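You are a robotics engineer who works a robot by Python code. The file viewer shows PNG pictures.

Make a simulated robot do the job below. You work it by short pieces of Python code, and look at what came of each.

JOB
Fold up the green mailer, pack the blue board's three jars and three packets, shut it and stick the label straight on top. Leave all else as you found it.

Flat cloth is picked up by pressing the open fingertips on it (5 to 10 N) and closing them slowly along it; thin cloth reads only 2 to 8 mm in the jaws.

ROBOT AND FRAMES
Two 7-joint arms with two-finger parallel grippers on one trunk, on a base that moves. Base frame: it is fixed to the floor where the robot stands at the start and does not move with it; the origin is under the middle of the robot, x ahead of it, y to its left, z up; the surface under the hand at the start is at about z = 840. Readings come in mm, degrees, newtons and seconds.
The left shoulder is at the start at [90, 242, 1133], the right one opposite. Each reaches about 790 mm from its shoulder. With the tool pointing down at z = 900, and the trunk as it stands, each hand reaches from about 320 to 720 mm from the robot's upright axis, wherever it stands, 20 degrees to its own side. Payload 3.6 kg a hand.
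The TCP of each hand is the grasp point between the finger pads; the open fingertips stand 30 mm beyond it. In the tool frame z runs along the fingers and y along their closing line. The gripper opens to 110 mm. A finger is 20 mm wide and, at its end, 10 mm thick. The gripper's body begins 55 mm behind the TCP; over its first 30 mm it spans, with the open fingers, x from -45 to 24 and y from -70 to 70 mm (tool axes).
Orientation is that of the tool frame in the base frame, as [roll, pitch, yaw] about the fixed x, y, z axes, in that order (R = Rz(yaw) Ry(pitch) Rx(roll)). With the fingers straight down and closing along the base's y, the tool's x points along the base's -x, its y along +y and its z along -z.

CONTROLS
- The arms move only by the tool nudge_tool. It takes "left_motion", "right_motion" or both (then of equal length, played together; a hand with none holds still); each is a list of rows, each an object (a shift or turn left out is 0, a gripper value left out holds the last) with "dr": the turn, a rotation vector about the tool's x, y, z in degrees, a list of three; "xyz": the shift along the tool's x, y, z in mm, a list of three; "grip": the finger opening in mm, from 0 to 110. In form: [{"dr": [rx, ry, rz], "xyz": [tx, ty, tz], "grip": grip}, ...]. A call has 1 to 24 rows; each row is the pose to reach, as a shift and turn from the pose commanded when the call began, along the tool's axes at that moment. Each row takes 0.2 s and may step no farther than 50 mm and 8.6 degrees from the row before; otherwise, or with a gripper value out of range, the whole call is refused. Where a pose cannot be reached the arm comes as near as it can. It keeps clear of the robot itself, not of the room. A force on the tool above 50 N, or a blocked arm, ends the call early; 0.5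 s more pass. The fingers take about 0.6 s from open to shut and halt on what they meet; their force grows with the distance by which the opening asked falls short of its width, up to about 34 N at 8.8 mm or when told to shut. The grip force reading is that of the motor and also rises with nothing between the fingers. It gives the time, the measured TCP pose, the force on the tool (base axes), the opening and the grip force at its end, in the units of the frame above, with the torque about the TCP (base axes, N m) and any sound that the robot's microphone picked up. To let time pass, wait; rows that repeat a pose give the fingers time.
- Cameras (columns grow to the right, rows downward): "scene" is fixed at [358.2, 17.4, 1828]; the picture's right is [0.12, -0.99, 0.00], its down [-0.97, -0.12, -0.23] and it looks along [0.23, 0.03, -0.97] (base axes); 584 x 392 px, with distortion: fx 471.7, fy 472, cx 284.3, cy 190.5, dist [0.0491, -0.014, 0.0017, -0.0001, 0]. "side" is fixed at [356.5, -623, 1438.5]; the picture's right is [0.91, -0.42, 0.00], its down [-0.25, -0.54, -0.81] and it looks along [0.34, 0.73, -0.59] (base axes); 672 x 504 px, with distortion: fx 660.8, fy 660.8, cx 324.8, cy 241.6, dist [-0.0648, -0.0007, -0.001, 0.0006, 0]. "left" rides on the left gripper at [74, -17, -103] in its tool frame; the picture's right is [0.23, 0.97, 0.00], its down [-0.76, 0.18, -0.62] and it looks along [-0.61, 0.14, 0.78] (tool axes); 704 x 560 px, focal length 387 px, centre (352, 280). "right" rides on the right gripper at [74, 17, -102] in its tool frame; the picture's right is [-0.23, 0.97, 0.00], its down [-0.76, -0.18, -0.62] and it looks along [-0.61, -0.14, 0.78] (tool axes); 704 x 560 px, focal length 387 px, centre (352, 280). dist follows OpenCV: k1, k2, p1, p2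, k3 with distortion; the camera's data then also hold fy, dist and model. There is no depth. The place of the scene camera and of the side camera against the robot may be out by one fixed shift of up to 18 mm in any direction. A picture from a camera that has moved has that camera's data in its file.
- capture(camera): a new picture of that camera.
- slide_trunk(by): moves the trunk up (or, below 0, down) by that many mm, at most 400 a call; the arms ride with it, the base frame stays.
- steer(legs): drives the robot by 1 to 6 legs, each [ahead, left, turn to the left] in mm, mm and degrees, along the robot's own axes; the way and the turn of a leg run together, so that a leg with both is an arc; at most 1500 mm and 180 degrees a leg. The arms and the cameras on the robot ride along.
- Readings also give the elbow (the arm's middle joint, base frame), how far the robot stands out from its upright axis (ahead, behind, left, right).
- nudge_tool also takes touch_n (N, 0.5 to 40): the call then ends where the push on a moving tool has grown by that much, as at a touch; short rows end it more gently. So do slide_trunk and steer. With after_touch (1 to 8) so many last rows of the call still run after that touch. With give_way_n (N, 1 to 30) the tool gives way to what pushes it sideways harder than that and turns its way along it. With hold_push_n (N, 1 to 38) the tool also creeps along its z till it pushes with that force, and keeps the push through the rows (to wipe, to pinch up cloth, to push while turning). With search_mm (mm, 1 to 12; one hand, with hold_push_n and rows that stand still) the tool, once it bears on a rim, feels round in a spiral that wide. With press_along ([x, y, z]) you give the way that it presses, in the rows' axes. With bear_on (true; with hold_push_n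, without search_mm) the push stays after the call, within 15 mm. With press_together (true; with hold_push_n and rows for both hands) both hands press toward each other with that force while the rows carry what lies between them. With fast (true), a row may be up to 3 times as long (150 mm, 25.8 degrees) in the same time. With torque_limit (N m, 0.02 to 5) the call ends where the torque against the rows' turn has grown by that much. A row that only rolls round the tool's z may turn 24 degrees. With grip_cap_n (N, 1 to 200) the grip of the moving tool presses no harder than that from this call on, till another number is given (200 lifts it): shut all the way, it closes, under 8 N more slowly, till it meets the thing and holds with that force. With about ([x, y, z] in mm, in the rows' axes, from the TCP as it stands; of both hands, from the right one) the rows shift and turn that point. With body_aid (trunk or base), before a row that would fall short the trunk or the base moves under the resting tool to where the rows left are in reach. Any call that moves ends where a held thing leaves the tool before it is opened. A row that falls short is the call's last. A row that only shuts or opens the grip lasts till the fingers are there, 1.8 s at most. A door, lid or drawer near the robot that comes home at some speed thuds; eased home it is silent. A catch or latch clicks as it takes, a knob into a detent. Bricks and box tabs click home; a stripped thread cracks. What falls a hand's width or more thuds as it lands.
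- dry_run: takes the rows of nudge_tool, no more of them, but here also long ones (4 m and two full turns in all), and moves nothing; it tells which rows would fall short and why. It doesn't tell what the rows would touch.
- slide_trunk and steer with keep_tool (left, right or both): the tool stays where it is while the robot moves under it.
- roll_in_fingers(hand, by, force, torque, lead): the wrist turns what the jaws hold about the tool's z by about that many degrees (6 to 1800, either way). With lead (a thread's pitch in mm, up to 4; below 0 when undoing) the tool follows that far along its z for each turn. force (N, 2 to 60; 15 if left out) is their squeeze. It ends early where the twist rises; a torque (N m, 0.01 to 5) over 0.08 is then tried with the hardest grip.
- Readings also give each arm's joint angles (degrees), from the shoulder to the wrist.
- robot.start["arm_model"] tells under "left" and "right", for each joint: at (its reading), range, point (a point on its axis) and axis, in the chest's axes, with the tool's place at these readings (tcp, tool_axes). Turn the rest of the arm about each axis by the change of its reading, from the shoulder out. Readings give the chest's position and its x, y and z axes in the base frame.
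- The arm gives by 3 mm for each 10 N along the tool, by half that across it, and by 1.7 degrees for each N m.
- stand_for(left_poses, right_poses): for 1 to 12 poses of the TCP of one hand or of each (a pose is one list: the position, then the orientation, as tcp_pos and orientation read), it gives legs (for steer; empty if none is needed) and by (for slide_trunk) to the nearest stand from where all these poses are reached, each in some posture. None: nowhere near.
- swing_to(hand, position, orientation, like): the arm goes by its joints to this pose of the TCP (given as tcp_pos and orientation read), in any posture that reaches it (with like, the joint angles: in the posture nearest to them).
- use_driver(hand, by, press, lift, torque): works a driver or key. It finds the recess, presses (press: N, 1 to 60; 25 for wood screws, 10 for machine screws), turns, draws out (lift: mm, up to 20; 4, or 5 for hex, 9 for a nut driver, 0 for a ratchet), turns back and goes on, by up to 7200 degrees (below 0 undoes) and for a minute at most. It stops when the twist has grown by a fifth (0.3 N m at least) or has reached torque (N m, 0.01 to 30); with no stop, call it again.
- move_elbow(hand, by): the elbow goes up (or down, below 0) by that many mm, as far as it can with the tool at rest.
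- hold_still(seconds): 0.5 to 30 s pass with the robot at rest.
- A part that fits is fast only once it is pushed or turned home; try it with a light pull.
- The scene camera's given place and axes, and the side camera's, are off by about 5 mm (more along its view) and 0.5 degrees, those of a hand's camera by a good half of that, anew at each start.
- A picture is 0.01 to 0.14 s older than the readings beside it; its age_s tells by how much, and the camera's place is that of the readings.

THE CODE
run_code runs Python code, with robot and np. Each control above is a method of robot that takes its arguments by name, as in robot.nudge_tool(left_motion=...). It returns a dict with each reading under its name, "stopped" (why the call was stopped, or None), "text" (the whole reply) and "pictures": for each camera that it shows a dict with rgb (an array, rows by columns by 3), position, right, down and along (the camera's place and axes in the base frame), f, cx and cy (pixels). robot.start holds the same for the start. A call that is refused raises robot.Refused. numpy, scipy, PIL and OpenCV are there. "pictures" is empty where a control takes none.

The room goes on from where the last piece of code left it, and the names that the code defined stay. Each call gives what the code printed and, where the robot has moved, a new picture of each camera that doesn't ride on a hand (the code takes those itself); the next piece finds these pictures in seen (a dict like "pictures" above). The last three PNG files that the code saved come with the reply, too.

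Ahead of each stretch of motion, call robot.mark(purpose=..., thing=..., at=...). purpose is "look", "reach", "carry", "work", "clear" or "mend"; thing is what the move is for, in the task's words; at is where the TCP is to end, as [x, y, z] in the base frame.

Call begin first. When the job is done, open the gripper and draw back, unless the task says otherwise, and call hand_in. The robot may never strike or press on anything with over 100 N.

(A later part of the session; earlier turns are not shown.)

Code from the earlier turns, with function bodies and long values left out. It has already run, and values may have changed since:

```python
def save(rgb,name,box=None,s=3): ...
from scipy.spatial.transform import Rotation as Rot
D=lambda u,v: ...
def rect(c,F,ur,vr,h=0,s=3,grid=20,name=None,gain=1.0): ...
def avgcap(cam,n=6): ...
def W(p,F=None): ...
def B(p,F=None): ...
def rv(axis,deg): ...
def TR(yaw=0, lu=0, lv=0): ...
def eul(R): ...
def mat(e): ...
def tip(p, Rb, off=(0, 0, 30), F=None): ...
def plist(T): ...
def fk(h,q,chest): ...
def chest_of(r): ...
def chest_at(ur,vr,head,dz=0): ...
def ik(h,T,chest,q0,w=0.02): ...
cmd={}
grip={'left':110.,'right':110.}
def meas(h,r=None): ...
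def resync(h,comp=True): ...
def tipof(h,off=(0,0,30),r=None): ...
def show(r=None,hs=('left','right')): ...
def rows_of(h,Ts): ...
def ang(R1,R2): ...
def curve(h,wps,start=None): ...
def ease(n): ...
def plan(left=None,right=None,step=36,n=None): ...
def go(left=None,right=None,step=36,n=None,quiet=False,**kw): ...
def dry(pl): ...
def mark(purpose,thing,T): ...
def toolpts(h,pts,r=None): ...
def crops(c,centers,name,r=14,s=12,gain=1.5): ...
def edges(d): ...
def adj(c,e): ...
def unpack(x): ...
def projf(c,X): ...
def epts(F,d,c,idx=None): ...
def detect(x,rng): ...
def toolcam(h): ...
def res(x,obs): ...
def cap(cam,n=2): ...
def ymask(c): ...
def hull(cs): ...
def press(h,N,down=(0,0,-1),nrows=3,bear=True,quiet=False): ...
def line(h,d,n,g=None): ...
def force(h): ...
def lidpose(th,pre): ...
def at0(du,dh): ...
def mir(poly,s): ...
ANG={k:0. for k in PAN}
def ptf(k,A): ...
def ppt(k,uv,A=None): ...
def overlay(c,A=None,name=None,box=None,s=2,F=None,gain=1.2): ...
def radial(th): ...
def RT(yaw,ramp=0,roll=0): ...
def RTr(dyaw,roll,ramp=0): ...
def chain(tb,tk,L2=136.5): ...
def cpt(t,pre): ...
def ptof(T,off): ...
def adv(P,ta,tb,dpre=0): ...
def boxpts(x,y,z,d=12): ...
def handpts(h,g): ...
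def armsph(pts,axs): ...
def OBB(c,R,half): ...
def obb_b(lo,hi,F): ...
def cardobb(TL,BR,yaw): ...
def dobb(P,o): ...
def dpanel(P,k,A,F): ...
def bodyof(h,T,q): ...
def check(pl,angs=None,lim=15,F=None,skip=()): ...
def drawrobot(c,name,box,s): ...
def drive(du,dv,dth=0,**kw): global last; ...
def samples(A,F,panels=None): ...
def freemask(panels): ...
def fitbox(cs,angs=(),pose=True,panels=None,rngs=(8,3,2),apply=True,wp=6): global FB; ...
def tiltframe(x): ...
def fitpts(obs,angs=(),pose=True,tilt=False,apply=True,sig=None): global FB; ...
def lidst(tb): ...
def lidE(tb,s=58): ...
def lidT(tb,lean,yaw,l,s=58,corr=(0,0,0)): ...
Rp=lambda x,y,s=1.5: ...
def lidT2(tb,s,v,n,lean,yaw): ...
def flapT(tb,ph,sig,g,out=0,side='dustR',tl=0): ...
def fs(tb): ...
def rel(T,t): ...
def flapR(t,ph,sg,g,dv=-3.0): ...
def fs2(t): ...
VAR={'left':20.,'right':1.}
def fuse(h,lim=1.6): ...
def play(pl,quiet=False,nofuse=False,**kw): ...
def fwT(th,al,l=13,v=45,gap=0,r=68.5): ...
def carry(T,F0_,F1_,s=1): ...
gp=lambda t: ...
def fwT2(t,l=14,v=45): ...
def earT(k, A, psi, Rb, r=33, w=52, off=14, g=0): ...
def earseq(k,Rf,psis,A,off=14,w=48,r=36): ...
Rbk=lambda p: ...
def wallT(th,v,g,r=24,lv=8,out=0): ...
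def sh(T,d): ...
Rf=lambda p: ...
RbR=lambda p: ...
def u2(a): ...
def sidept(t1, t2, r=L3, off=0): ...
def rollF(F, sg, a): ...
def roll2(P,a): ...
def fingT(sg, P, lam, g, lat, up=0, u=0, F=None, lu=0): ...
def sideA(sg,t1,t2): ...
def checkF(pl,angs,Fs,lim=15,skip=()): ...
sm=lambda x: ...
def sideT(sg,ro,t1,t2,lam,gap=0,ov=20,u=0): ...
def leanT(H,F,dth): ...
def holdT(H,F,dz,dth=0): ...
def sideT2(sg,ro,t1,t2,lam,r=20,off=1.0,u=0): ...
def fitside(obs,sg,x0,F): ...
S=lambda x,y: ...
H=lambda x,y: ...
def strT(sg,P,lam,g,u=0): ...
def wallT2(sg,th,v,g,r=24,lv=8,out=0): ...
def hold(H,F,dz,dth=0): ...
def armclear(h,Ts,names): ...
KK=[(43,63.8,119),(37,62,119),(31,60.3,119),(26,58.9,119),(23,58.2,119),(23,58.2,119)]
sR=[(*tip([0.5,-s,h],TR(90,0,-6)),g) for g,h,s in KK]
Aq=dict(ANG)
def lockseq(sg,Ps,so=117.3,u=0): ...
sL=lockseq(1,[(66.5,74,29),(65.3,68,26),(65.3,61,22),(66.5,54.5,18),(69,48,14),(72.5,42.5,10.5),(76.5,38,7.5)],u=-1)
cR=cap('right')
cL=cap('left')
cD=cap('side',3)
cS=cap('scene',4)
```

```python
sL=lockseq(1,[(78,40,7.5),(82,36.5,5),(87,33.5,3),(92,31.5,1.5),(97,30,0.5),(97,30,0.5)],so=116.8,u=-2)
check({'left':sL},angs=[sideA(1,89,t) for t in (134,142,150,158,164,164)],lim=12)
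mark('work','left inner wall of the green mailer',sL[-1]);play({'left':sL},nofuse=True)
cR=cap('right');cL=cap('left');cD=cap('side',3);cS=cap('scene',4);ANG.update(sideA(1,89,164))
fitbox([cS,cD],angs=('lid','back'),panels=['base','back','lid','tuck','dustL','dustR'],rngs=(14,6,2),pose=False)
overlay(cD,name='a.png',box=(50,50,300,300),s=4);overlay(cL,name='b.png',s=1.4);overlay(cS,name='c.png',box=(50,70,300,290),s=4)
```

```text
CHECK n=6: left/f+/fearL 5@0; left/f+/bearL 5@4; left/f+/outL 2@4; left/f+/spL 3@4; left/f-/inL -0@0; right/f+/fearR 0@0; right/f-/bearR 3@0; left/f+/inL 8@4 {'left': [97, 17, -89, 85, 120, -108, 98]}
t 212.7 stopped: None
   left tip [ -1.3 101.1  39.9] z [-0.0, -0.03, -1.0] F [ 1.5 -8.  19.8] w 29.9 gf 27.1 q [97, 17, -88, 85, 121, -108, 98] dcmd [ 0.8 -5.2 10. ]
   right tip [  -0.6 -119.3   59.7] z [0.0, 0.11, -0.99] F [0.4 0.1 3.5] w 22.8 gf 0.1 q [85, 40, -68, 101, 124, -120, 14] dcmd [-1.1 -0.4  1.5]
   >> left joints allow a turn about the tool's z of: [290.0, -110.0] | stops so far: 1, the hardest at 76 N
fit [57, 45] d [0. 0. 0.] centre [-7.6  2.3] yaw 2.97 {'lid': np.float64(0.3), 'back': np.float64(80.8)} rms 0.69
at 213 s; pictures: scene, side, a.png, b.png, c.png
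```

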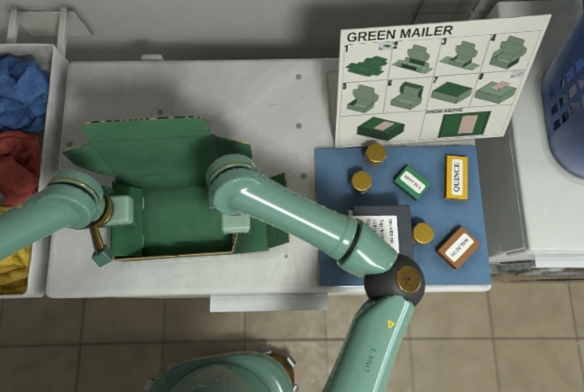

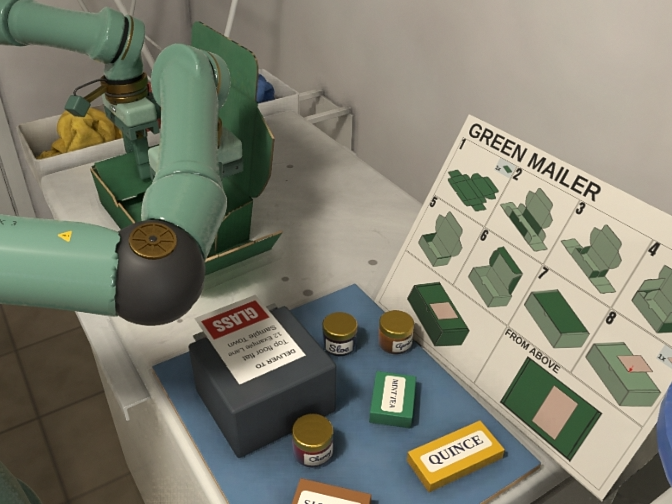

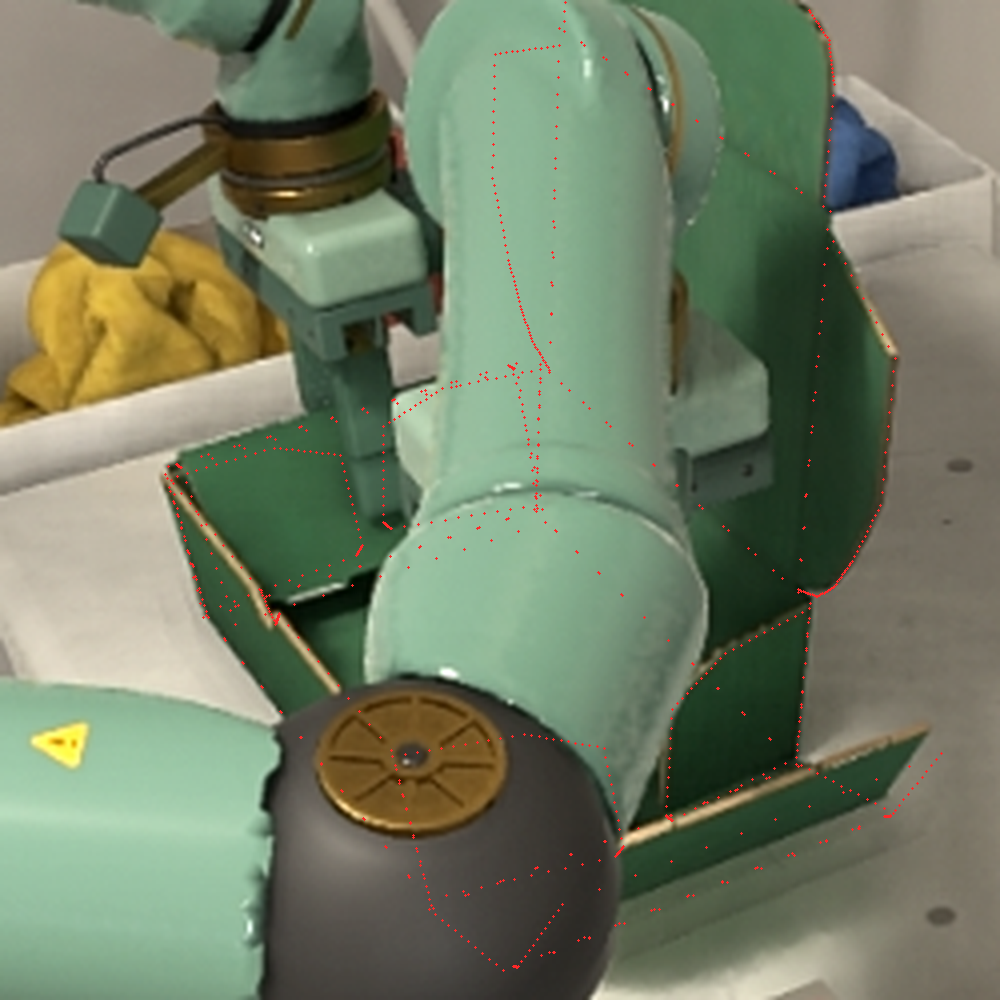

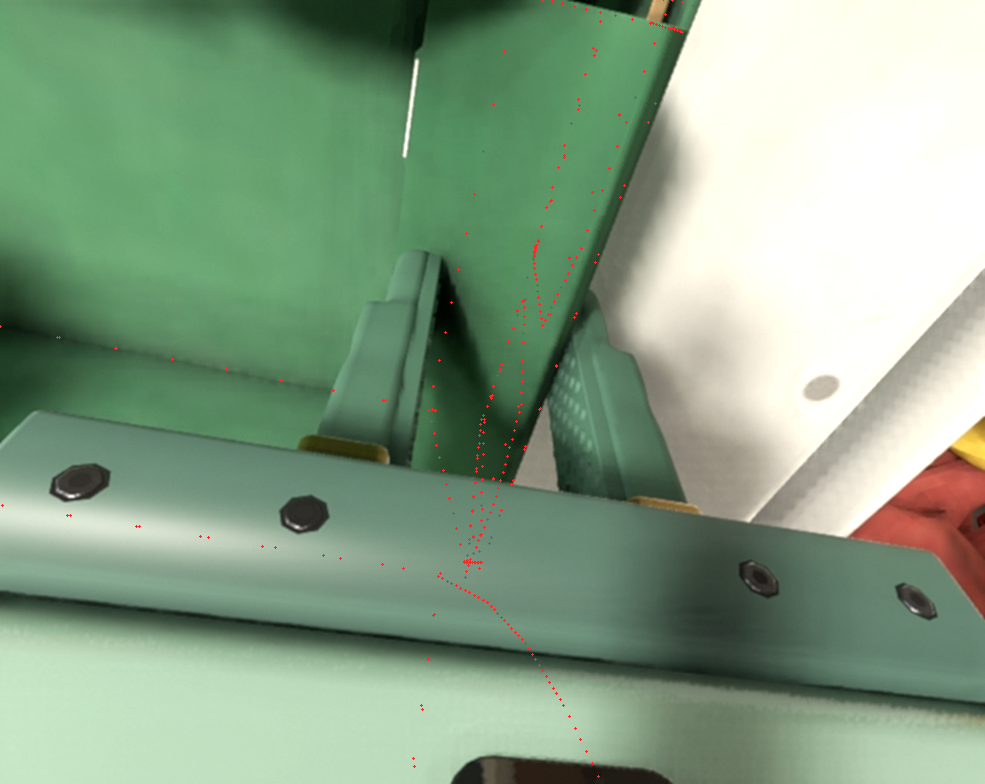

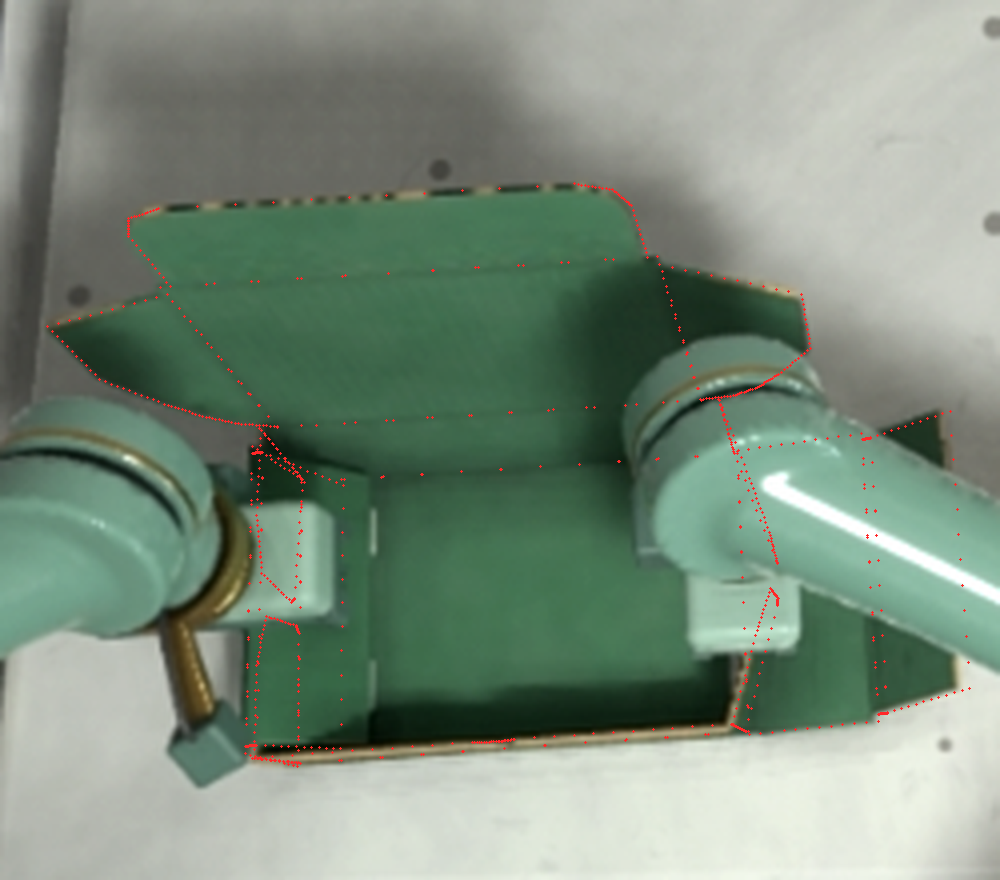

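```python
KK=[(24,66,119),(36,72,123),(52,74,128),(55,71,129),(55,68.3,129),(55,67.6,129),(51,66.2,129),(46,64.4,129),(41,62.7,129),(36,61,129),(31,59.4,129),(26,58,129),(23,57.3,129),(23,57.3,129)]
sR=[(*tip([0.5,-s,h],TR(90,0,-5)),g) for g,h,s in KK]
Ta=(cmd['left'][0],cmd['left'][1],grip['left']);Tb=lockseq(1,[(81,41.5,2.5)],so=117,u=-2)[0]
def mix(Ta,Tb,s): return (Ta[0]+s*(Tb[0]-Ta[0]),Ta[1]@Rot.from_rotvec(s*Rot.from_matrix(Ta[1].T@Tb[1]).as_rotvec()).as_matrix(),Ta[2]+s*(Tb[2]-Ta[2]))
sL=[mix(Ta,Tb,s) for s in [0,0,0,0.3,0.7,1,1,1,1,1,1,1,1,1]]
check({'left':sL,'right':sR},angs=[dict(back=b) for b in np.interp(np.arange(14),[5,12],[81,89])],lim=10)
mark('mend','long walls of the green mailer, held upright by the right ears',sR[-1]);play({'left':sL,'right':sR},nofuse=True)
cR=cap('right');cL=cap('left');cD=cap('side',3);cS=cap('scene',4);ANG.update(sideA(1,89,135));Aq=dict(ANG);Aq.update(back=88)
overlay(cR,Aq,name='a.png',s=1.4);overlay(cD,Aq,name='b.png',box=(50,0,320,300),s=3.3);overlay(cS,Aq,name='c.png',box=(50,70,300,290),s=4)
```

```text
CHECK n=14: left/f+/fearL 5@0; left/f+/bearL 5@0; left/f+/outL 2@0; left/f+/spL 3@0; left/f+/inL 8@0; left/f-/inL 2@0; right/f+/fearR -1@7; right/f-/bearR -0@10; left/body/lid 9@12; left/body/dustL 9@12; left/arm/tuck 7@12; right/body/dustR 9@12 {'left': [97, 17, -88, 85, 121, -107, 97], 'right': [85, 41, -69, 101, 124, -121, 13]}
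t 216.2 stopped: None
   left tip [-2.8 99.1 42.1] z [-0.01, -0.05, -1.0] F [ 0.1 -1.1  1.8] w 36.8 gf 0.5 q [97, 17, -88, 85, 122, -107, 97] dcmd [-0.6  0.3  1.3]
   right tip [   2.  -129.5   61.4] z [0.01, 0.09, -1.0] F [-0.5 -0.4  7. ] w 22.2 gf 0.2 q [85, 42, -69, 102, 124, -121, 13] dcmd [ 1.3 -0.5  4.1]
   >> left joints allow a turn about the tool's z of: [290.0, -110.0] | right joints allow a turn about the tool's z of: [200.0, -210.0] | stops so far: 1, the hardest at 76 N
at 216 s; pictures: scene, side, a.png, b.png, c.png
```

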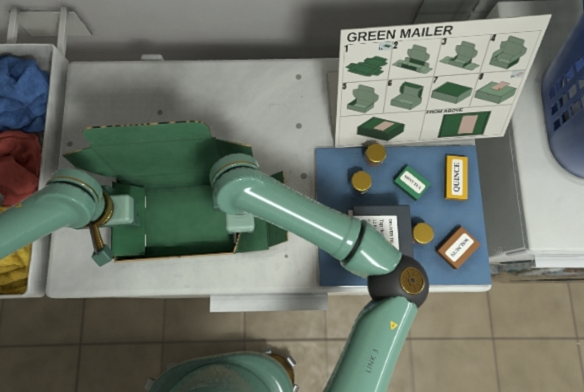

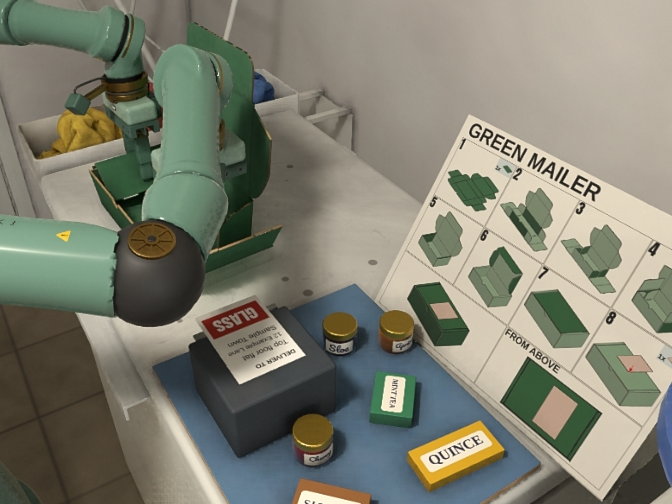

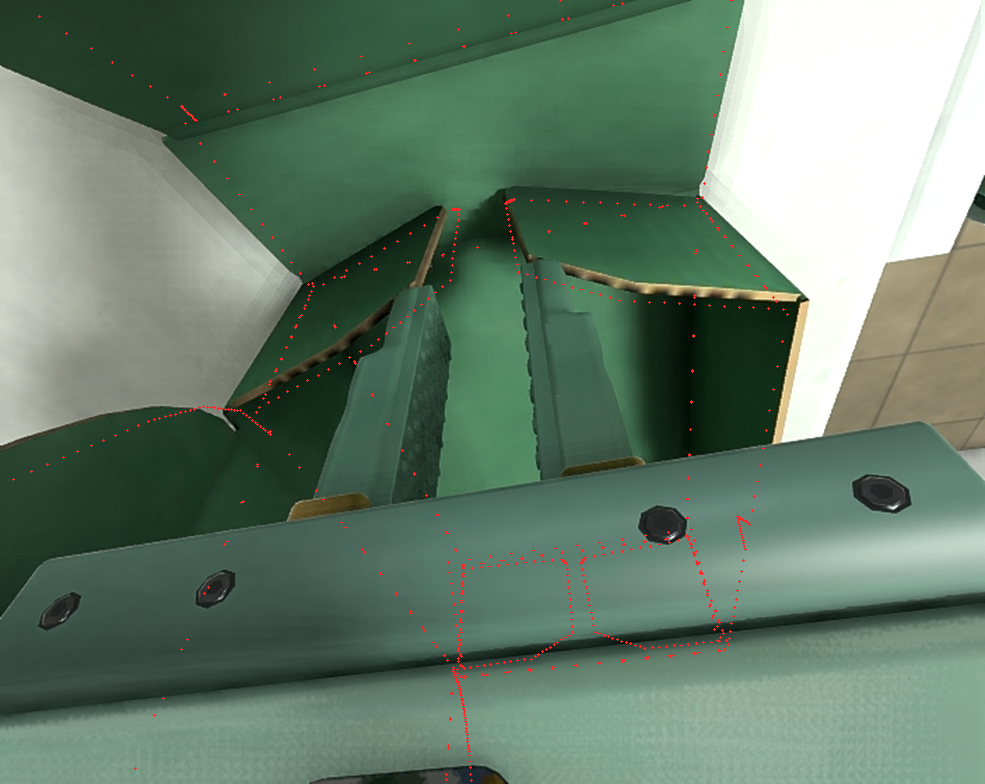

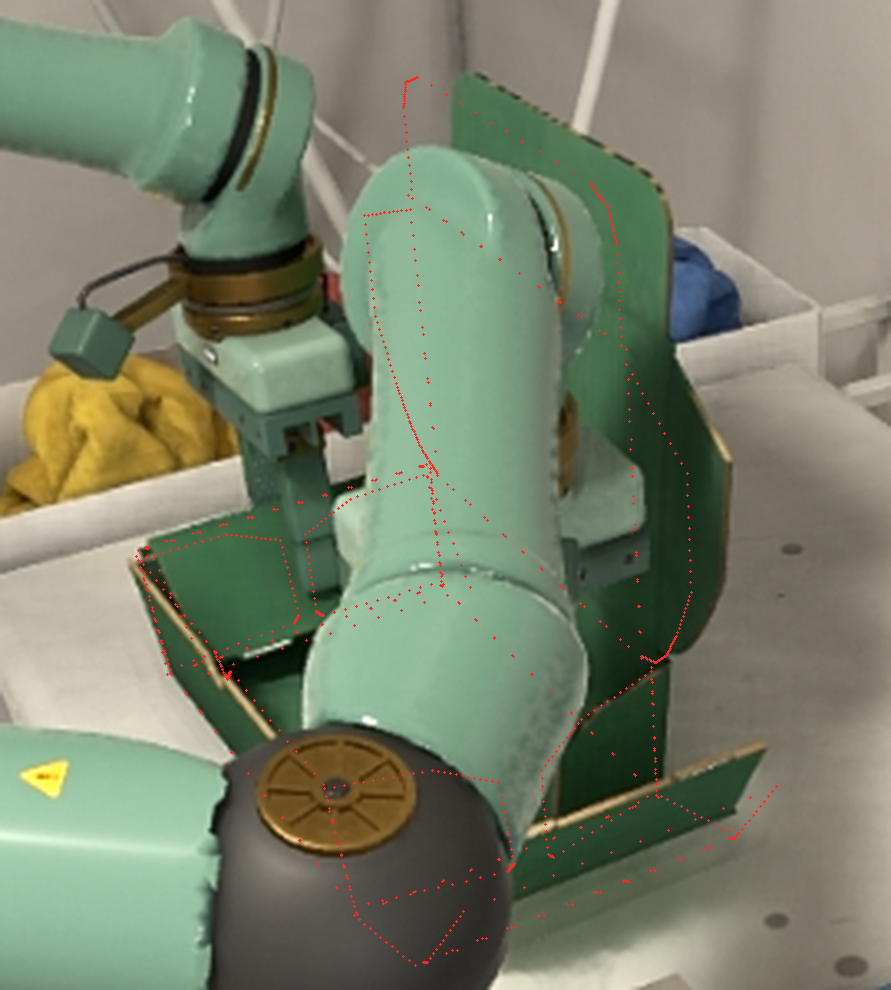

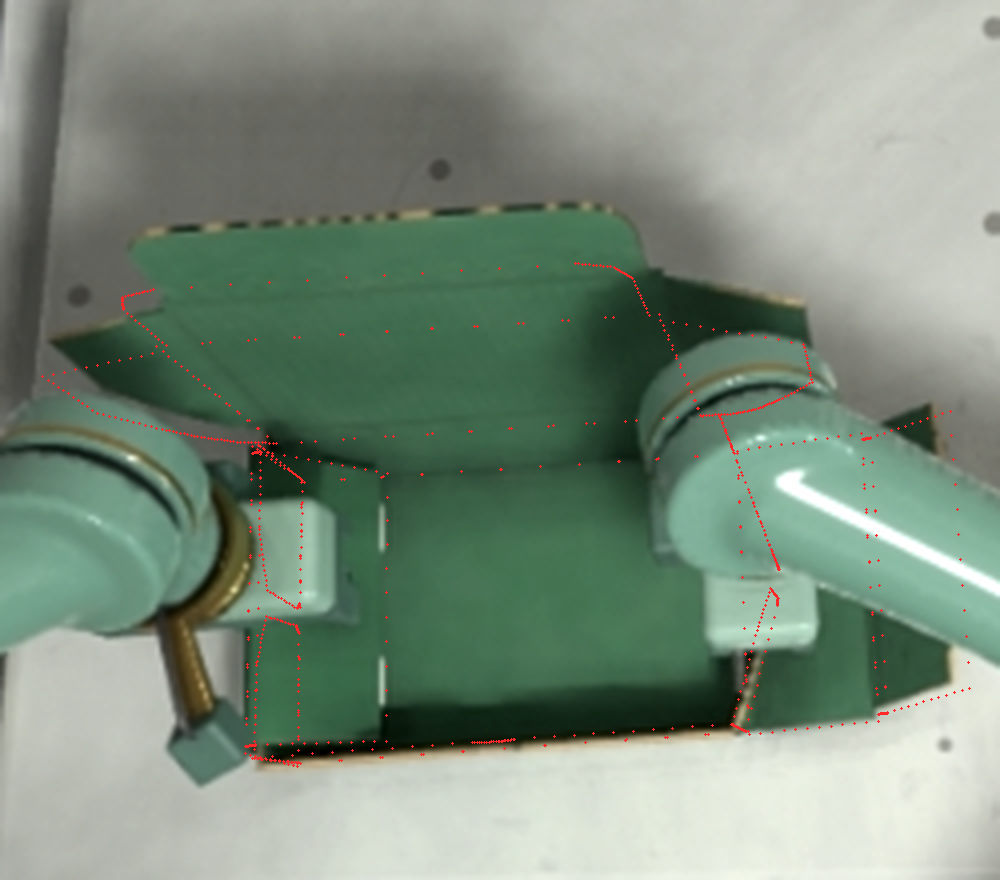

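```python
KK=[(23,57,126),(23,56.6,122.5),(19,56,119),(19,55.4,116),(19,55,114.5),(19,55,114.5)]
sR=[(*tip([0.5,-s,h],TR(90,0,-5)),g) for g,h,s in KK]
mark('work','long walls of the green mailer, held upright by the right ears',sR[-1]);play({'right':sR},nofuse=True)
cR=cap('right');cL=cap('left');cD=cap('side',3);cS=cap('scene',4);Aq=dict(ANG);Aq.update(back=88,front=88,fearR=86,bearR=86,outR=40)
overlay(cR,Aq,name='a.png',s=1.4);overlay(cD,Aq,name='b.png',box=(50,0,320,300),s=3.3);overlay(cS,Aq,name='c.png',box=(50,70,300,290),s=4)
```

```text
t 217.5 stopped: None
   left tip [-4.9 97.9 40.9] z [-0.01, -0.05, -1.0] F [1.  1.3 1.1] w 36.4 gf 0.8 q [97, 17, -88, 85, 122, -107, 98] dcmd [-2.7 -1.   0.1]
   right tip [   0.7 -116.    61.5] z [0.01, 0.09, -1.0] F [-2.7 -3.2 11.9] w 17.2 gf 0.0 q [86, 39, -70, 101, 124, -121, 15] dcmd [ 0.  -1.5  6.5]
   >> right joints allow a turn about the tool's z of: [170.0, -210.0] | stops so far: 1, the hardest at 76 N
at 218 s; pictures: scene, side, a.png, b.png, c.png
```

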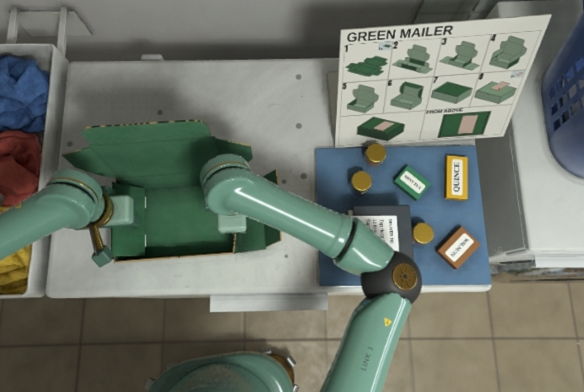

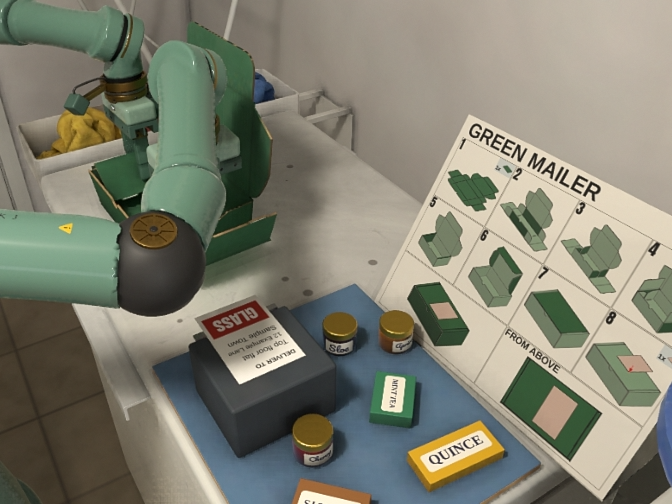

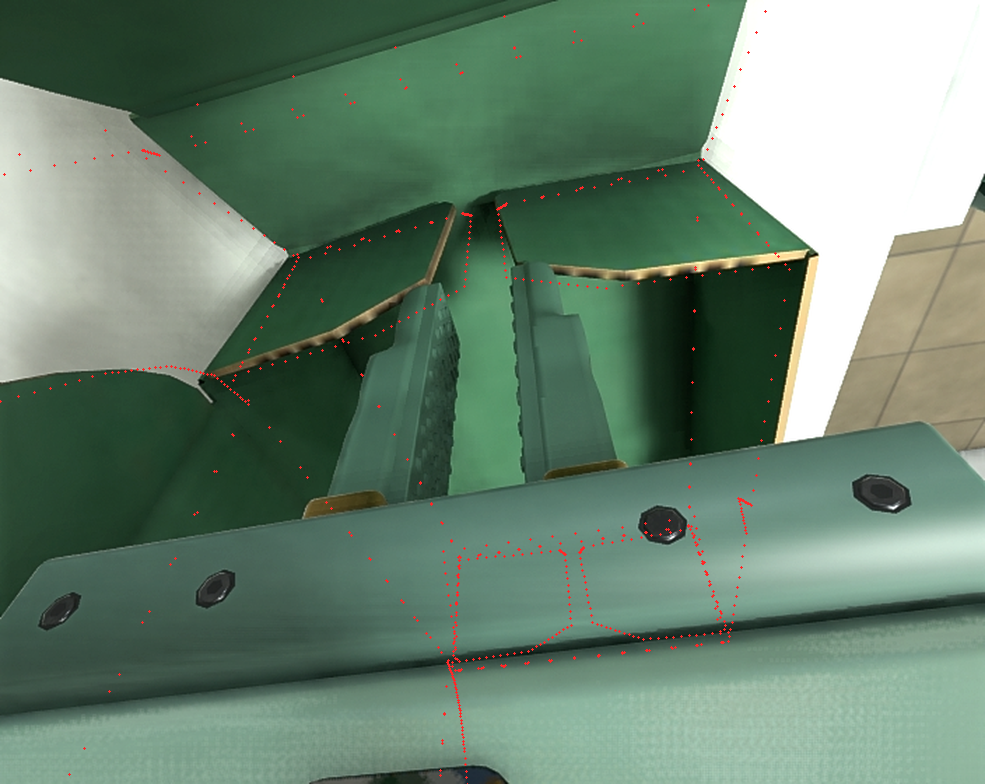

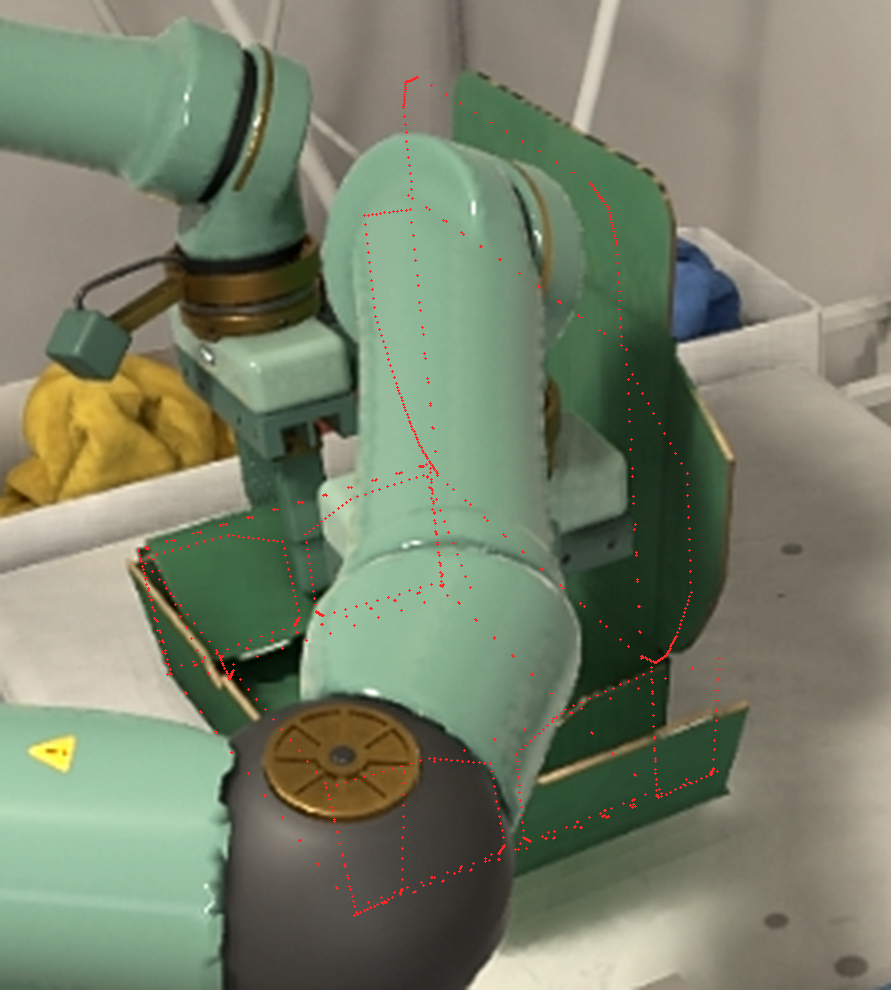

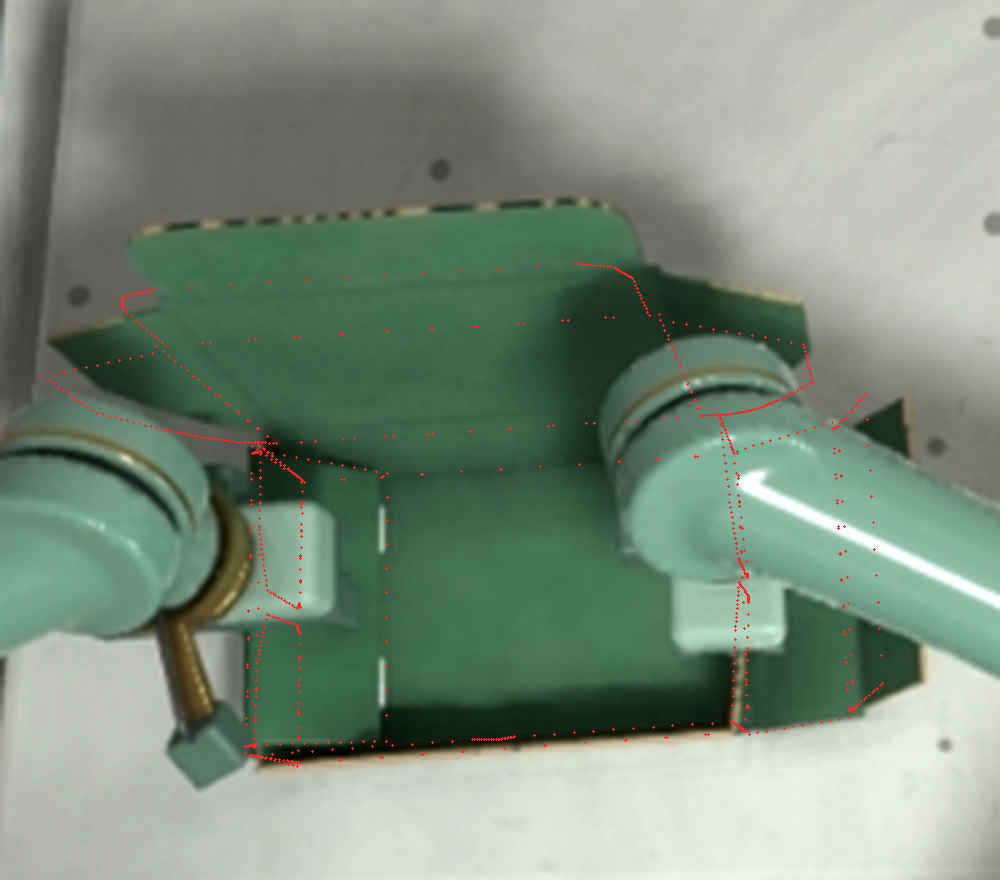

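```python
KK=[(15,54.8,114.5),(11.5,53.8,114.5),(8,52.6,114.5),(4.5,51.3,114.5),(4.5,51,114.5)]
sR=[(*tip([0,-s,h],TR(90,0,-5)),g) for g,h,s in KK]
mark('work','long walls of the green mailer, held upright by the right ears',sR[-1]);play({'right':sR},nofuse=True)
cR=cap('right');cL=cap('left');cD=cap('side',3);cS=cap('scene',4);Aq=dict(ANG);Aq.update(back=88,front=88,fearR=86,bearR=86,outR=30)
overlay(cR,Aq,name='a.png',s=1.4);overlay(cD,Aq,name='b.png',box=(50,0,320,300),s=3.3);overlay(cS,Aq,name='c.png',box=(50,70,300,290),s=4)
```

```text
t 218.7 stopped: None
   left tip [-2.4 98.8 40.6] z [-0.01, -0.05, -1.0] F [-0.1 -0.4  1.7] w 36.4 gf 1.4 q [97, 17, -88, 85, 122, -107, 97] dcmd [-0.1 -0.1 -0.2]
   right tip [   1.5 -113.1   52.5] z [-0.0, 0.09, -1.0] F [0.2 1.2 0.6] w 4.2 gf 0.0 q [85, 39, -70, 101, 123, -120, 14] dcmd [1.6 1.4 1.5]
   >> right joints allow a turn about the tool's z of: [170.0, -210.0] | stops so far: 1, the hardest at 76 N
at 219 s; pictures: scene, side, a.png, b.png, c.png
```

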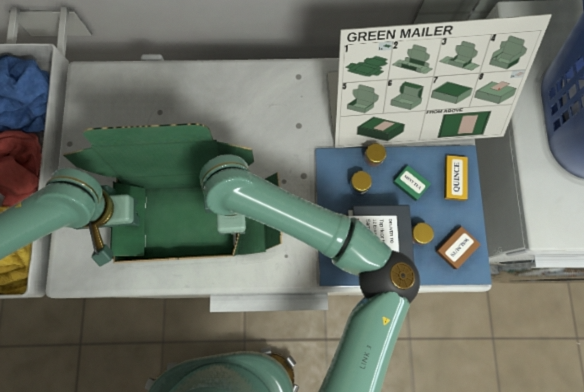

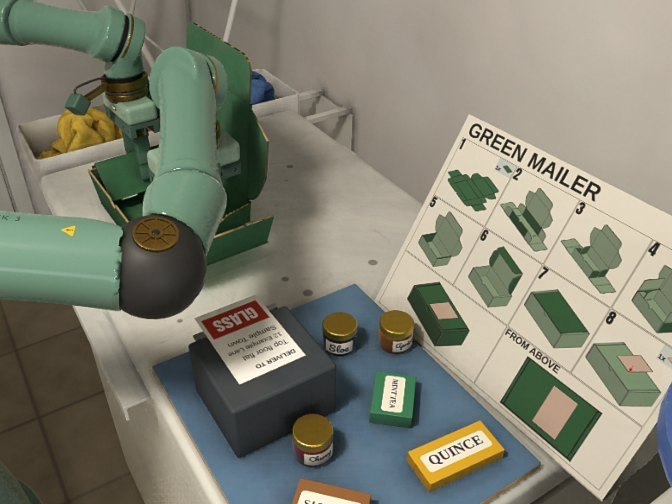

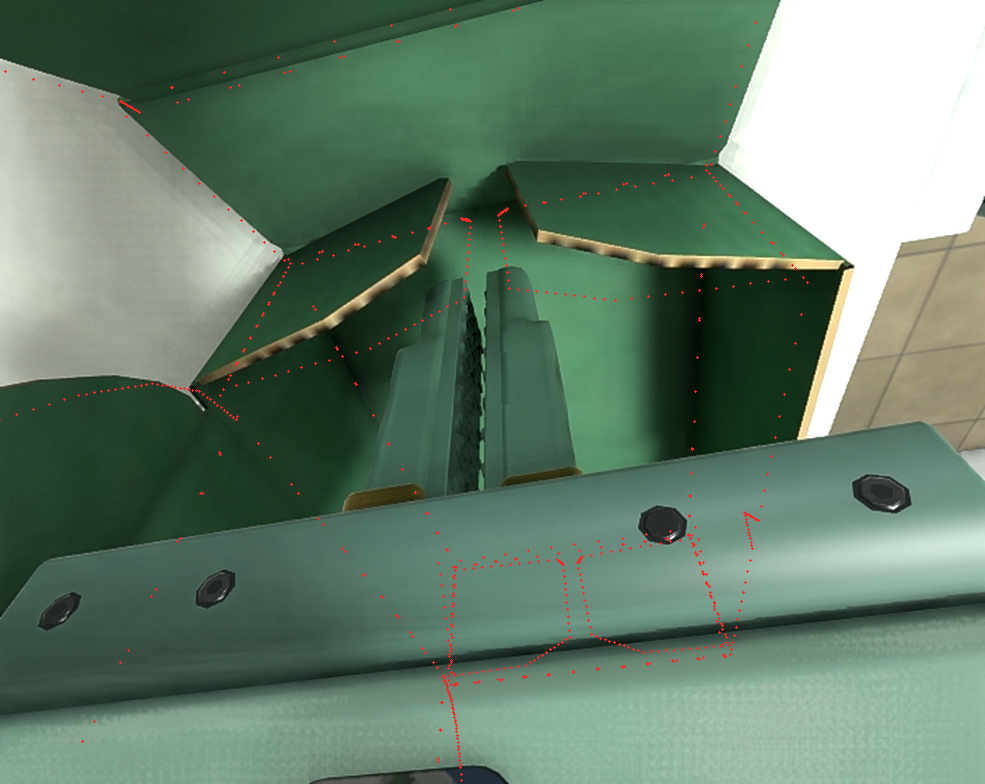

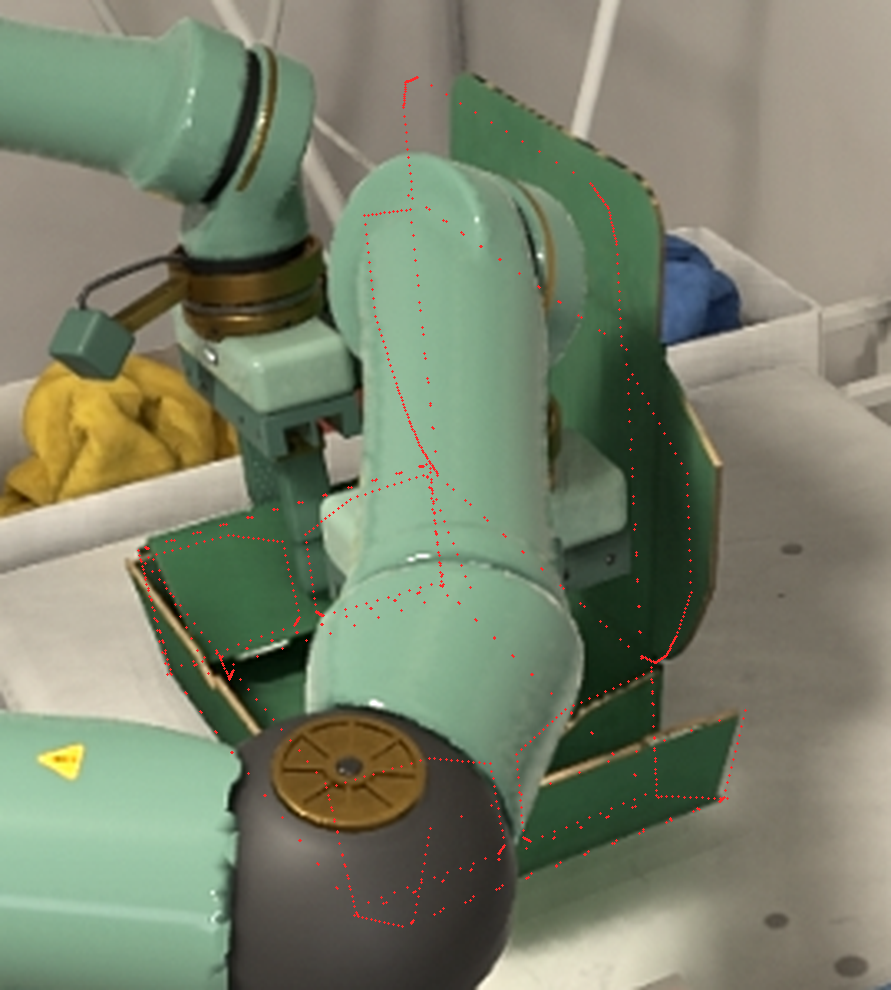

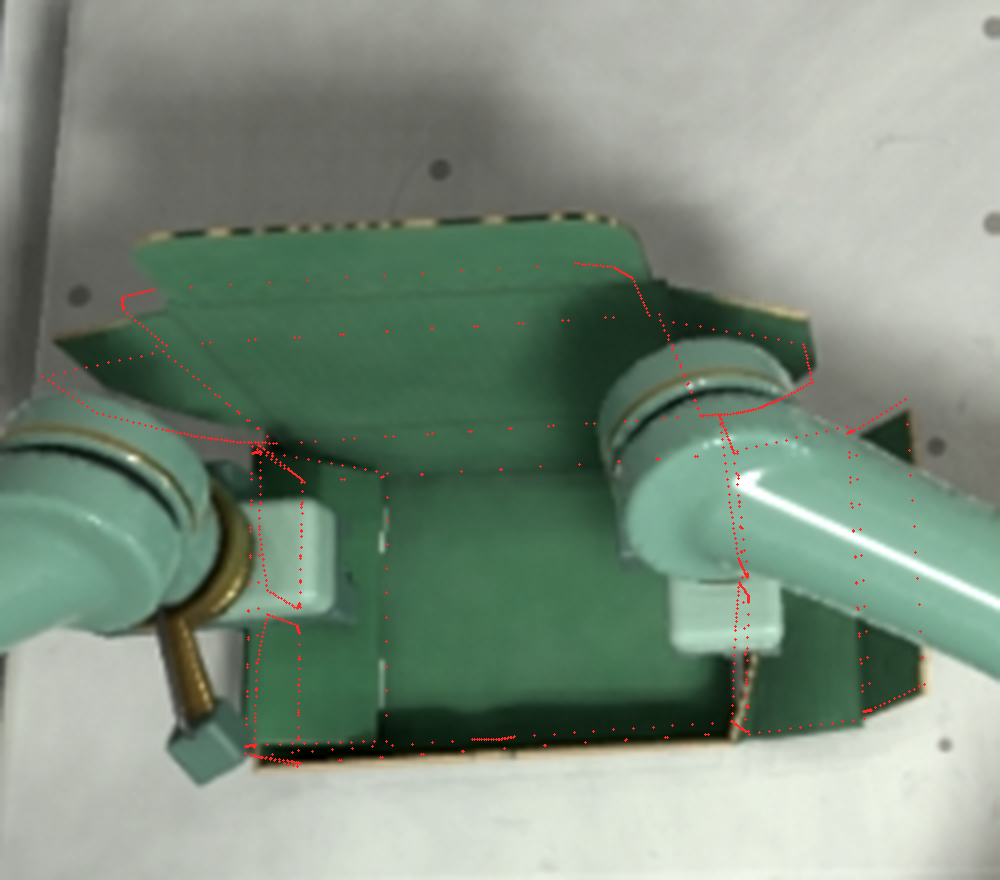

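```python
ANG.update(back=83,front=83,fearR=72,bearR=72,outR=30,lid=1)
cL=cap('left',4);fitbox([cS,cD,cL],angs=('lid','back','front','outR'),panels=['base','front','back','lid','tuck','dustL','dustR','outR','inR'],rngs=(6,3,2))
save(np.clip(cL['rgb']*1.3,0,255).astype(np.uint8),'a.png',box=(380,0,560,120),s=6);overlay(cL,name='b.png',s=1.4);save(np.clip(cS['rgb']*1.8,0,255).astype(np.uint8),'c.png',box=(95,165,165,270),s=9);show()
```

```text
fit [91, 54, 0] d [-1.5 -1.1 -0.8] centre [-9.  1.] yaw 2.19 {'lid': np.float64(1.1), 'back': np.float64(82.4), 'front': np.float64(83.9), 'outR': np.float64(30.3)} rms 0.62
t 218.7 stopped: None
   left tip [-2.3 99.9 40.6] z [-0.01, -0.05, -1.0] F [-0.1 -0.4  1.7] w 36.4 gf 1.4 q [97, 17, -88, 85, 122, -107, 97] dcmd [-0.1 -0.1 -0.2]
   right tip [   4.5 -111.9   52.5] z [-0.0, 0.09, -1.0] F [0.2 1.2 0.6] w 4.2 gf 0.0 q [85, 39, -70, 101, 123, -120, 14] dcmd [1.5 1.4 1.5]
   >> right joints allow a turn about the tool's z of: [170.0, -210.0] | stops so far: 1, the hardest at 76 N
at 219 s; pictures: a.png, b.png, c.png
```

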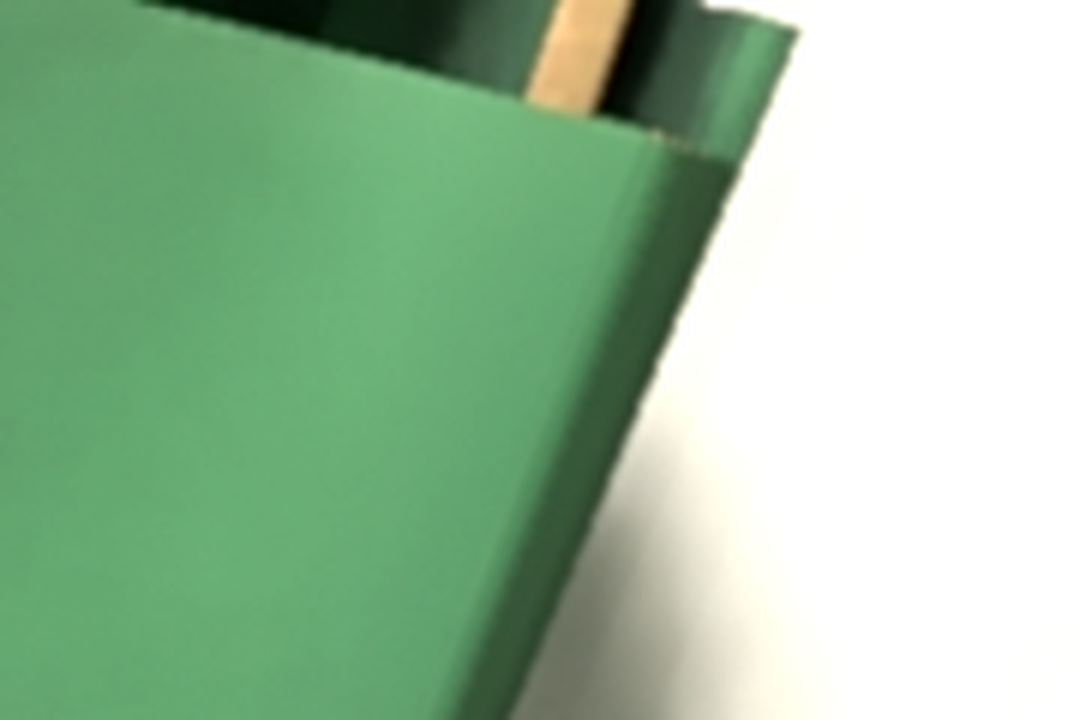

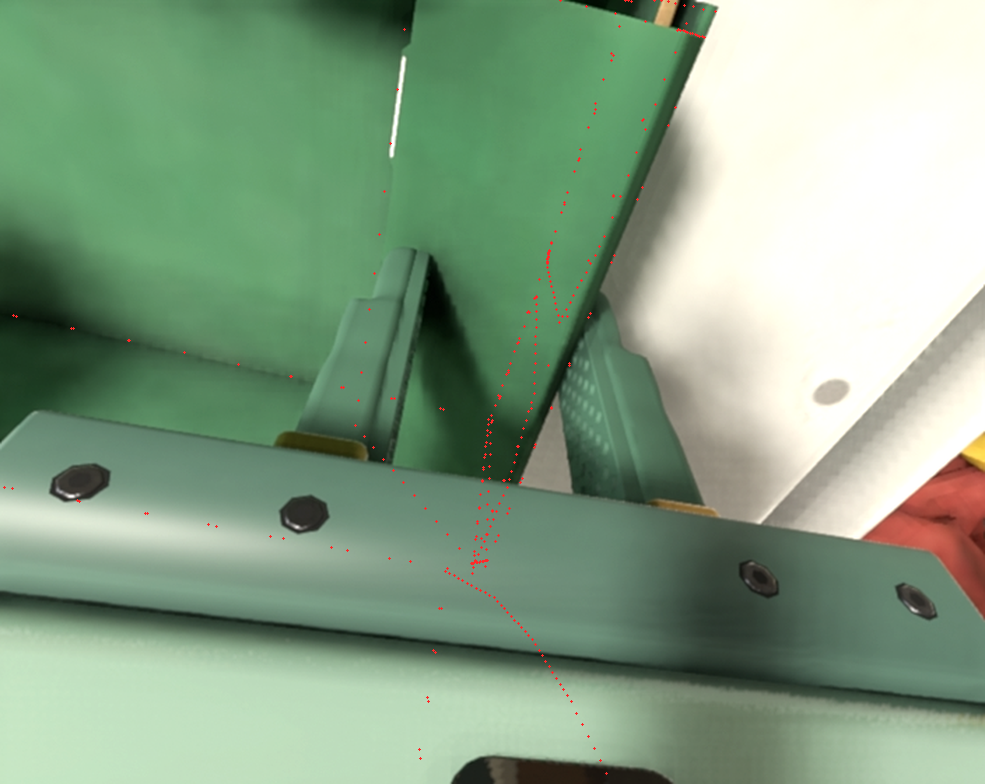

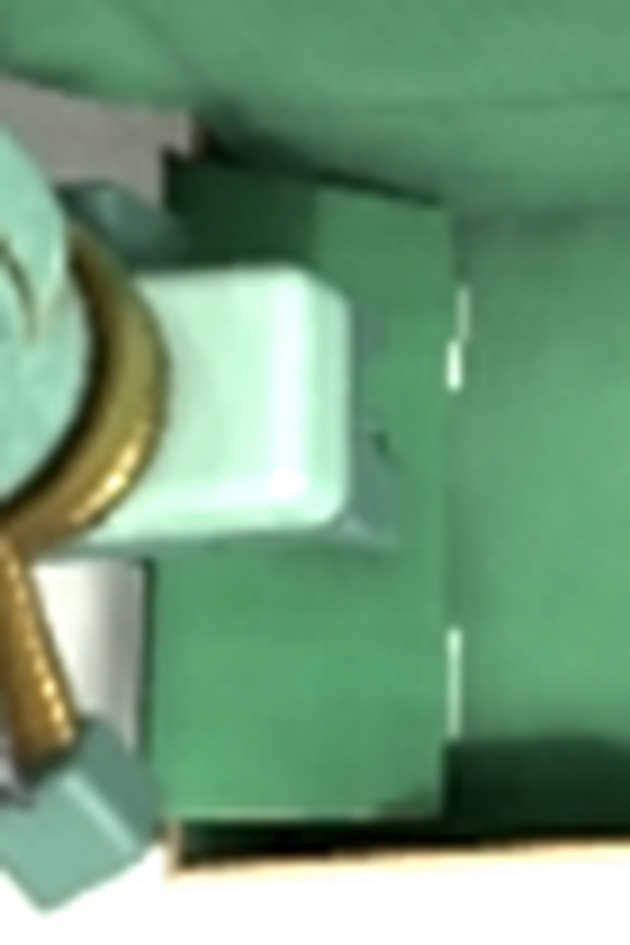

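```python
VAR['right']=3;fuse('right',2.0)
KK=[(10,62,114),(30,72,117),(56,76,121),(76,75,125),(81,71,126),(81,67.8,126),(81,67.3,123),(77.5,67,119.5),(74,66.2,116.5),(70,65.2,116),(66,64.2,116),(62,63.2,116),(58.5,62.4,116),(58.5,62.3,116)]
sR=[(*tip([0,-s,h],TR(90,0,-4)),g) for g,h,s in KK]
check({'right':sR},angs=[dict(back=b,front=b) for b in np.interp(np.arange(14),[7,12],[83,89])],lim=10)
mark('mend','long walls of the green mailer, held upright by the right ears',sR[-1]);play({'right':sR},nofuse=True)
cR=cap('right');cL=cap('left');cD=cap('side',3);cS=cap('scene',4);Aq=dict(ANG);Aq.update(back=88,front=88,fearR=86,bearR=86,outR=30)
overlay(cR,Aq,name='a.png',s=1.4);save(np.clip(cL['rgb']*1.3,0,255).astype(np.uint8),'b.png',box=(380,0,560,120),s=6);overlay(cS,Aq,name='c.png',box=(50,70,300,290),s=4)
```

```text
CHECK n=14: left/f+/fearL 6@8; left/f+/bearL 6@11; left/f+/outL 4@0; left/f+/spL 5@0; left/f+/inL 10@0; left/f-/inL 0@0; right/f+/fearR -1@8; right/f-/bearR -1@8; left/body/lid 6@12; left/arm/tuck 3@12; left/body/dustL 7@12; right/arm/tuck 9@13 {'right': [87, 40, -71, 102, 125, -122, 17]}
t 221.6 stopped: None
   left tip [ -2.5 100.1  40.5] z [-0.01, -0.05, -1.0] F [0.7 0.5 1.1] w 36.4 gf 1.5 q [97, 17, -88, 85, 122, -107, 97] dcmd [-0.4  0.1 -0.3]
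   right tip [  -2.3 -115.    67.2] z [0.01, 0.07, -1.0] F [-1.2 -1.7  8.1] w 58.0 gf 0.1 q [88, 40, -71, 103, 125, -121, 17] dcmd [-2.5  0.9  4.9]
   >> right joints allow a turn about the tool's z of: [190.0, -210.0] | stops so far: 1, the hardest at 76 N
at 222 s; pictures: scene, side, a.png, b.png, c.png
```

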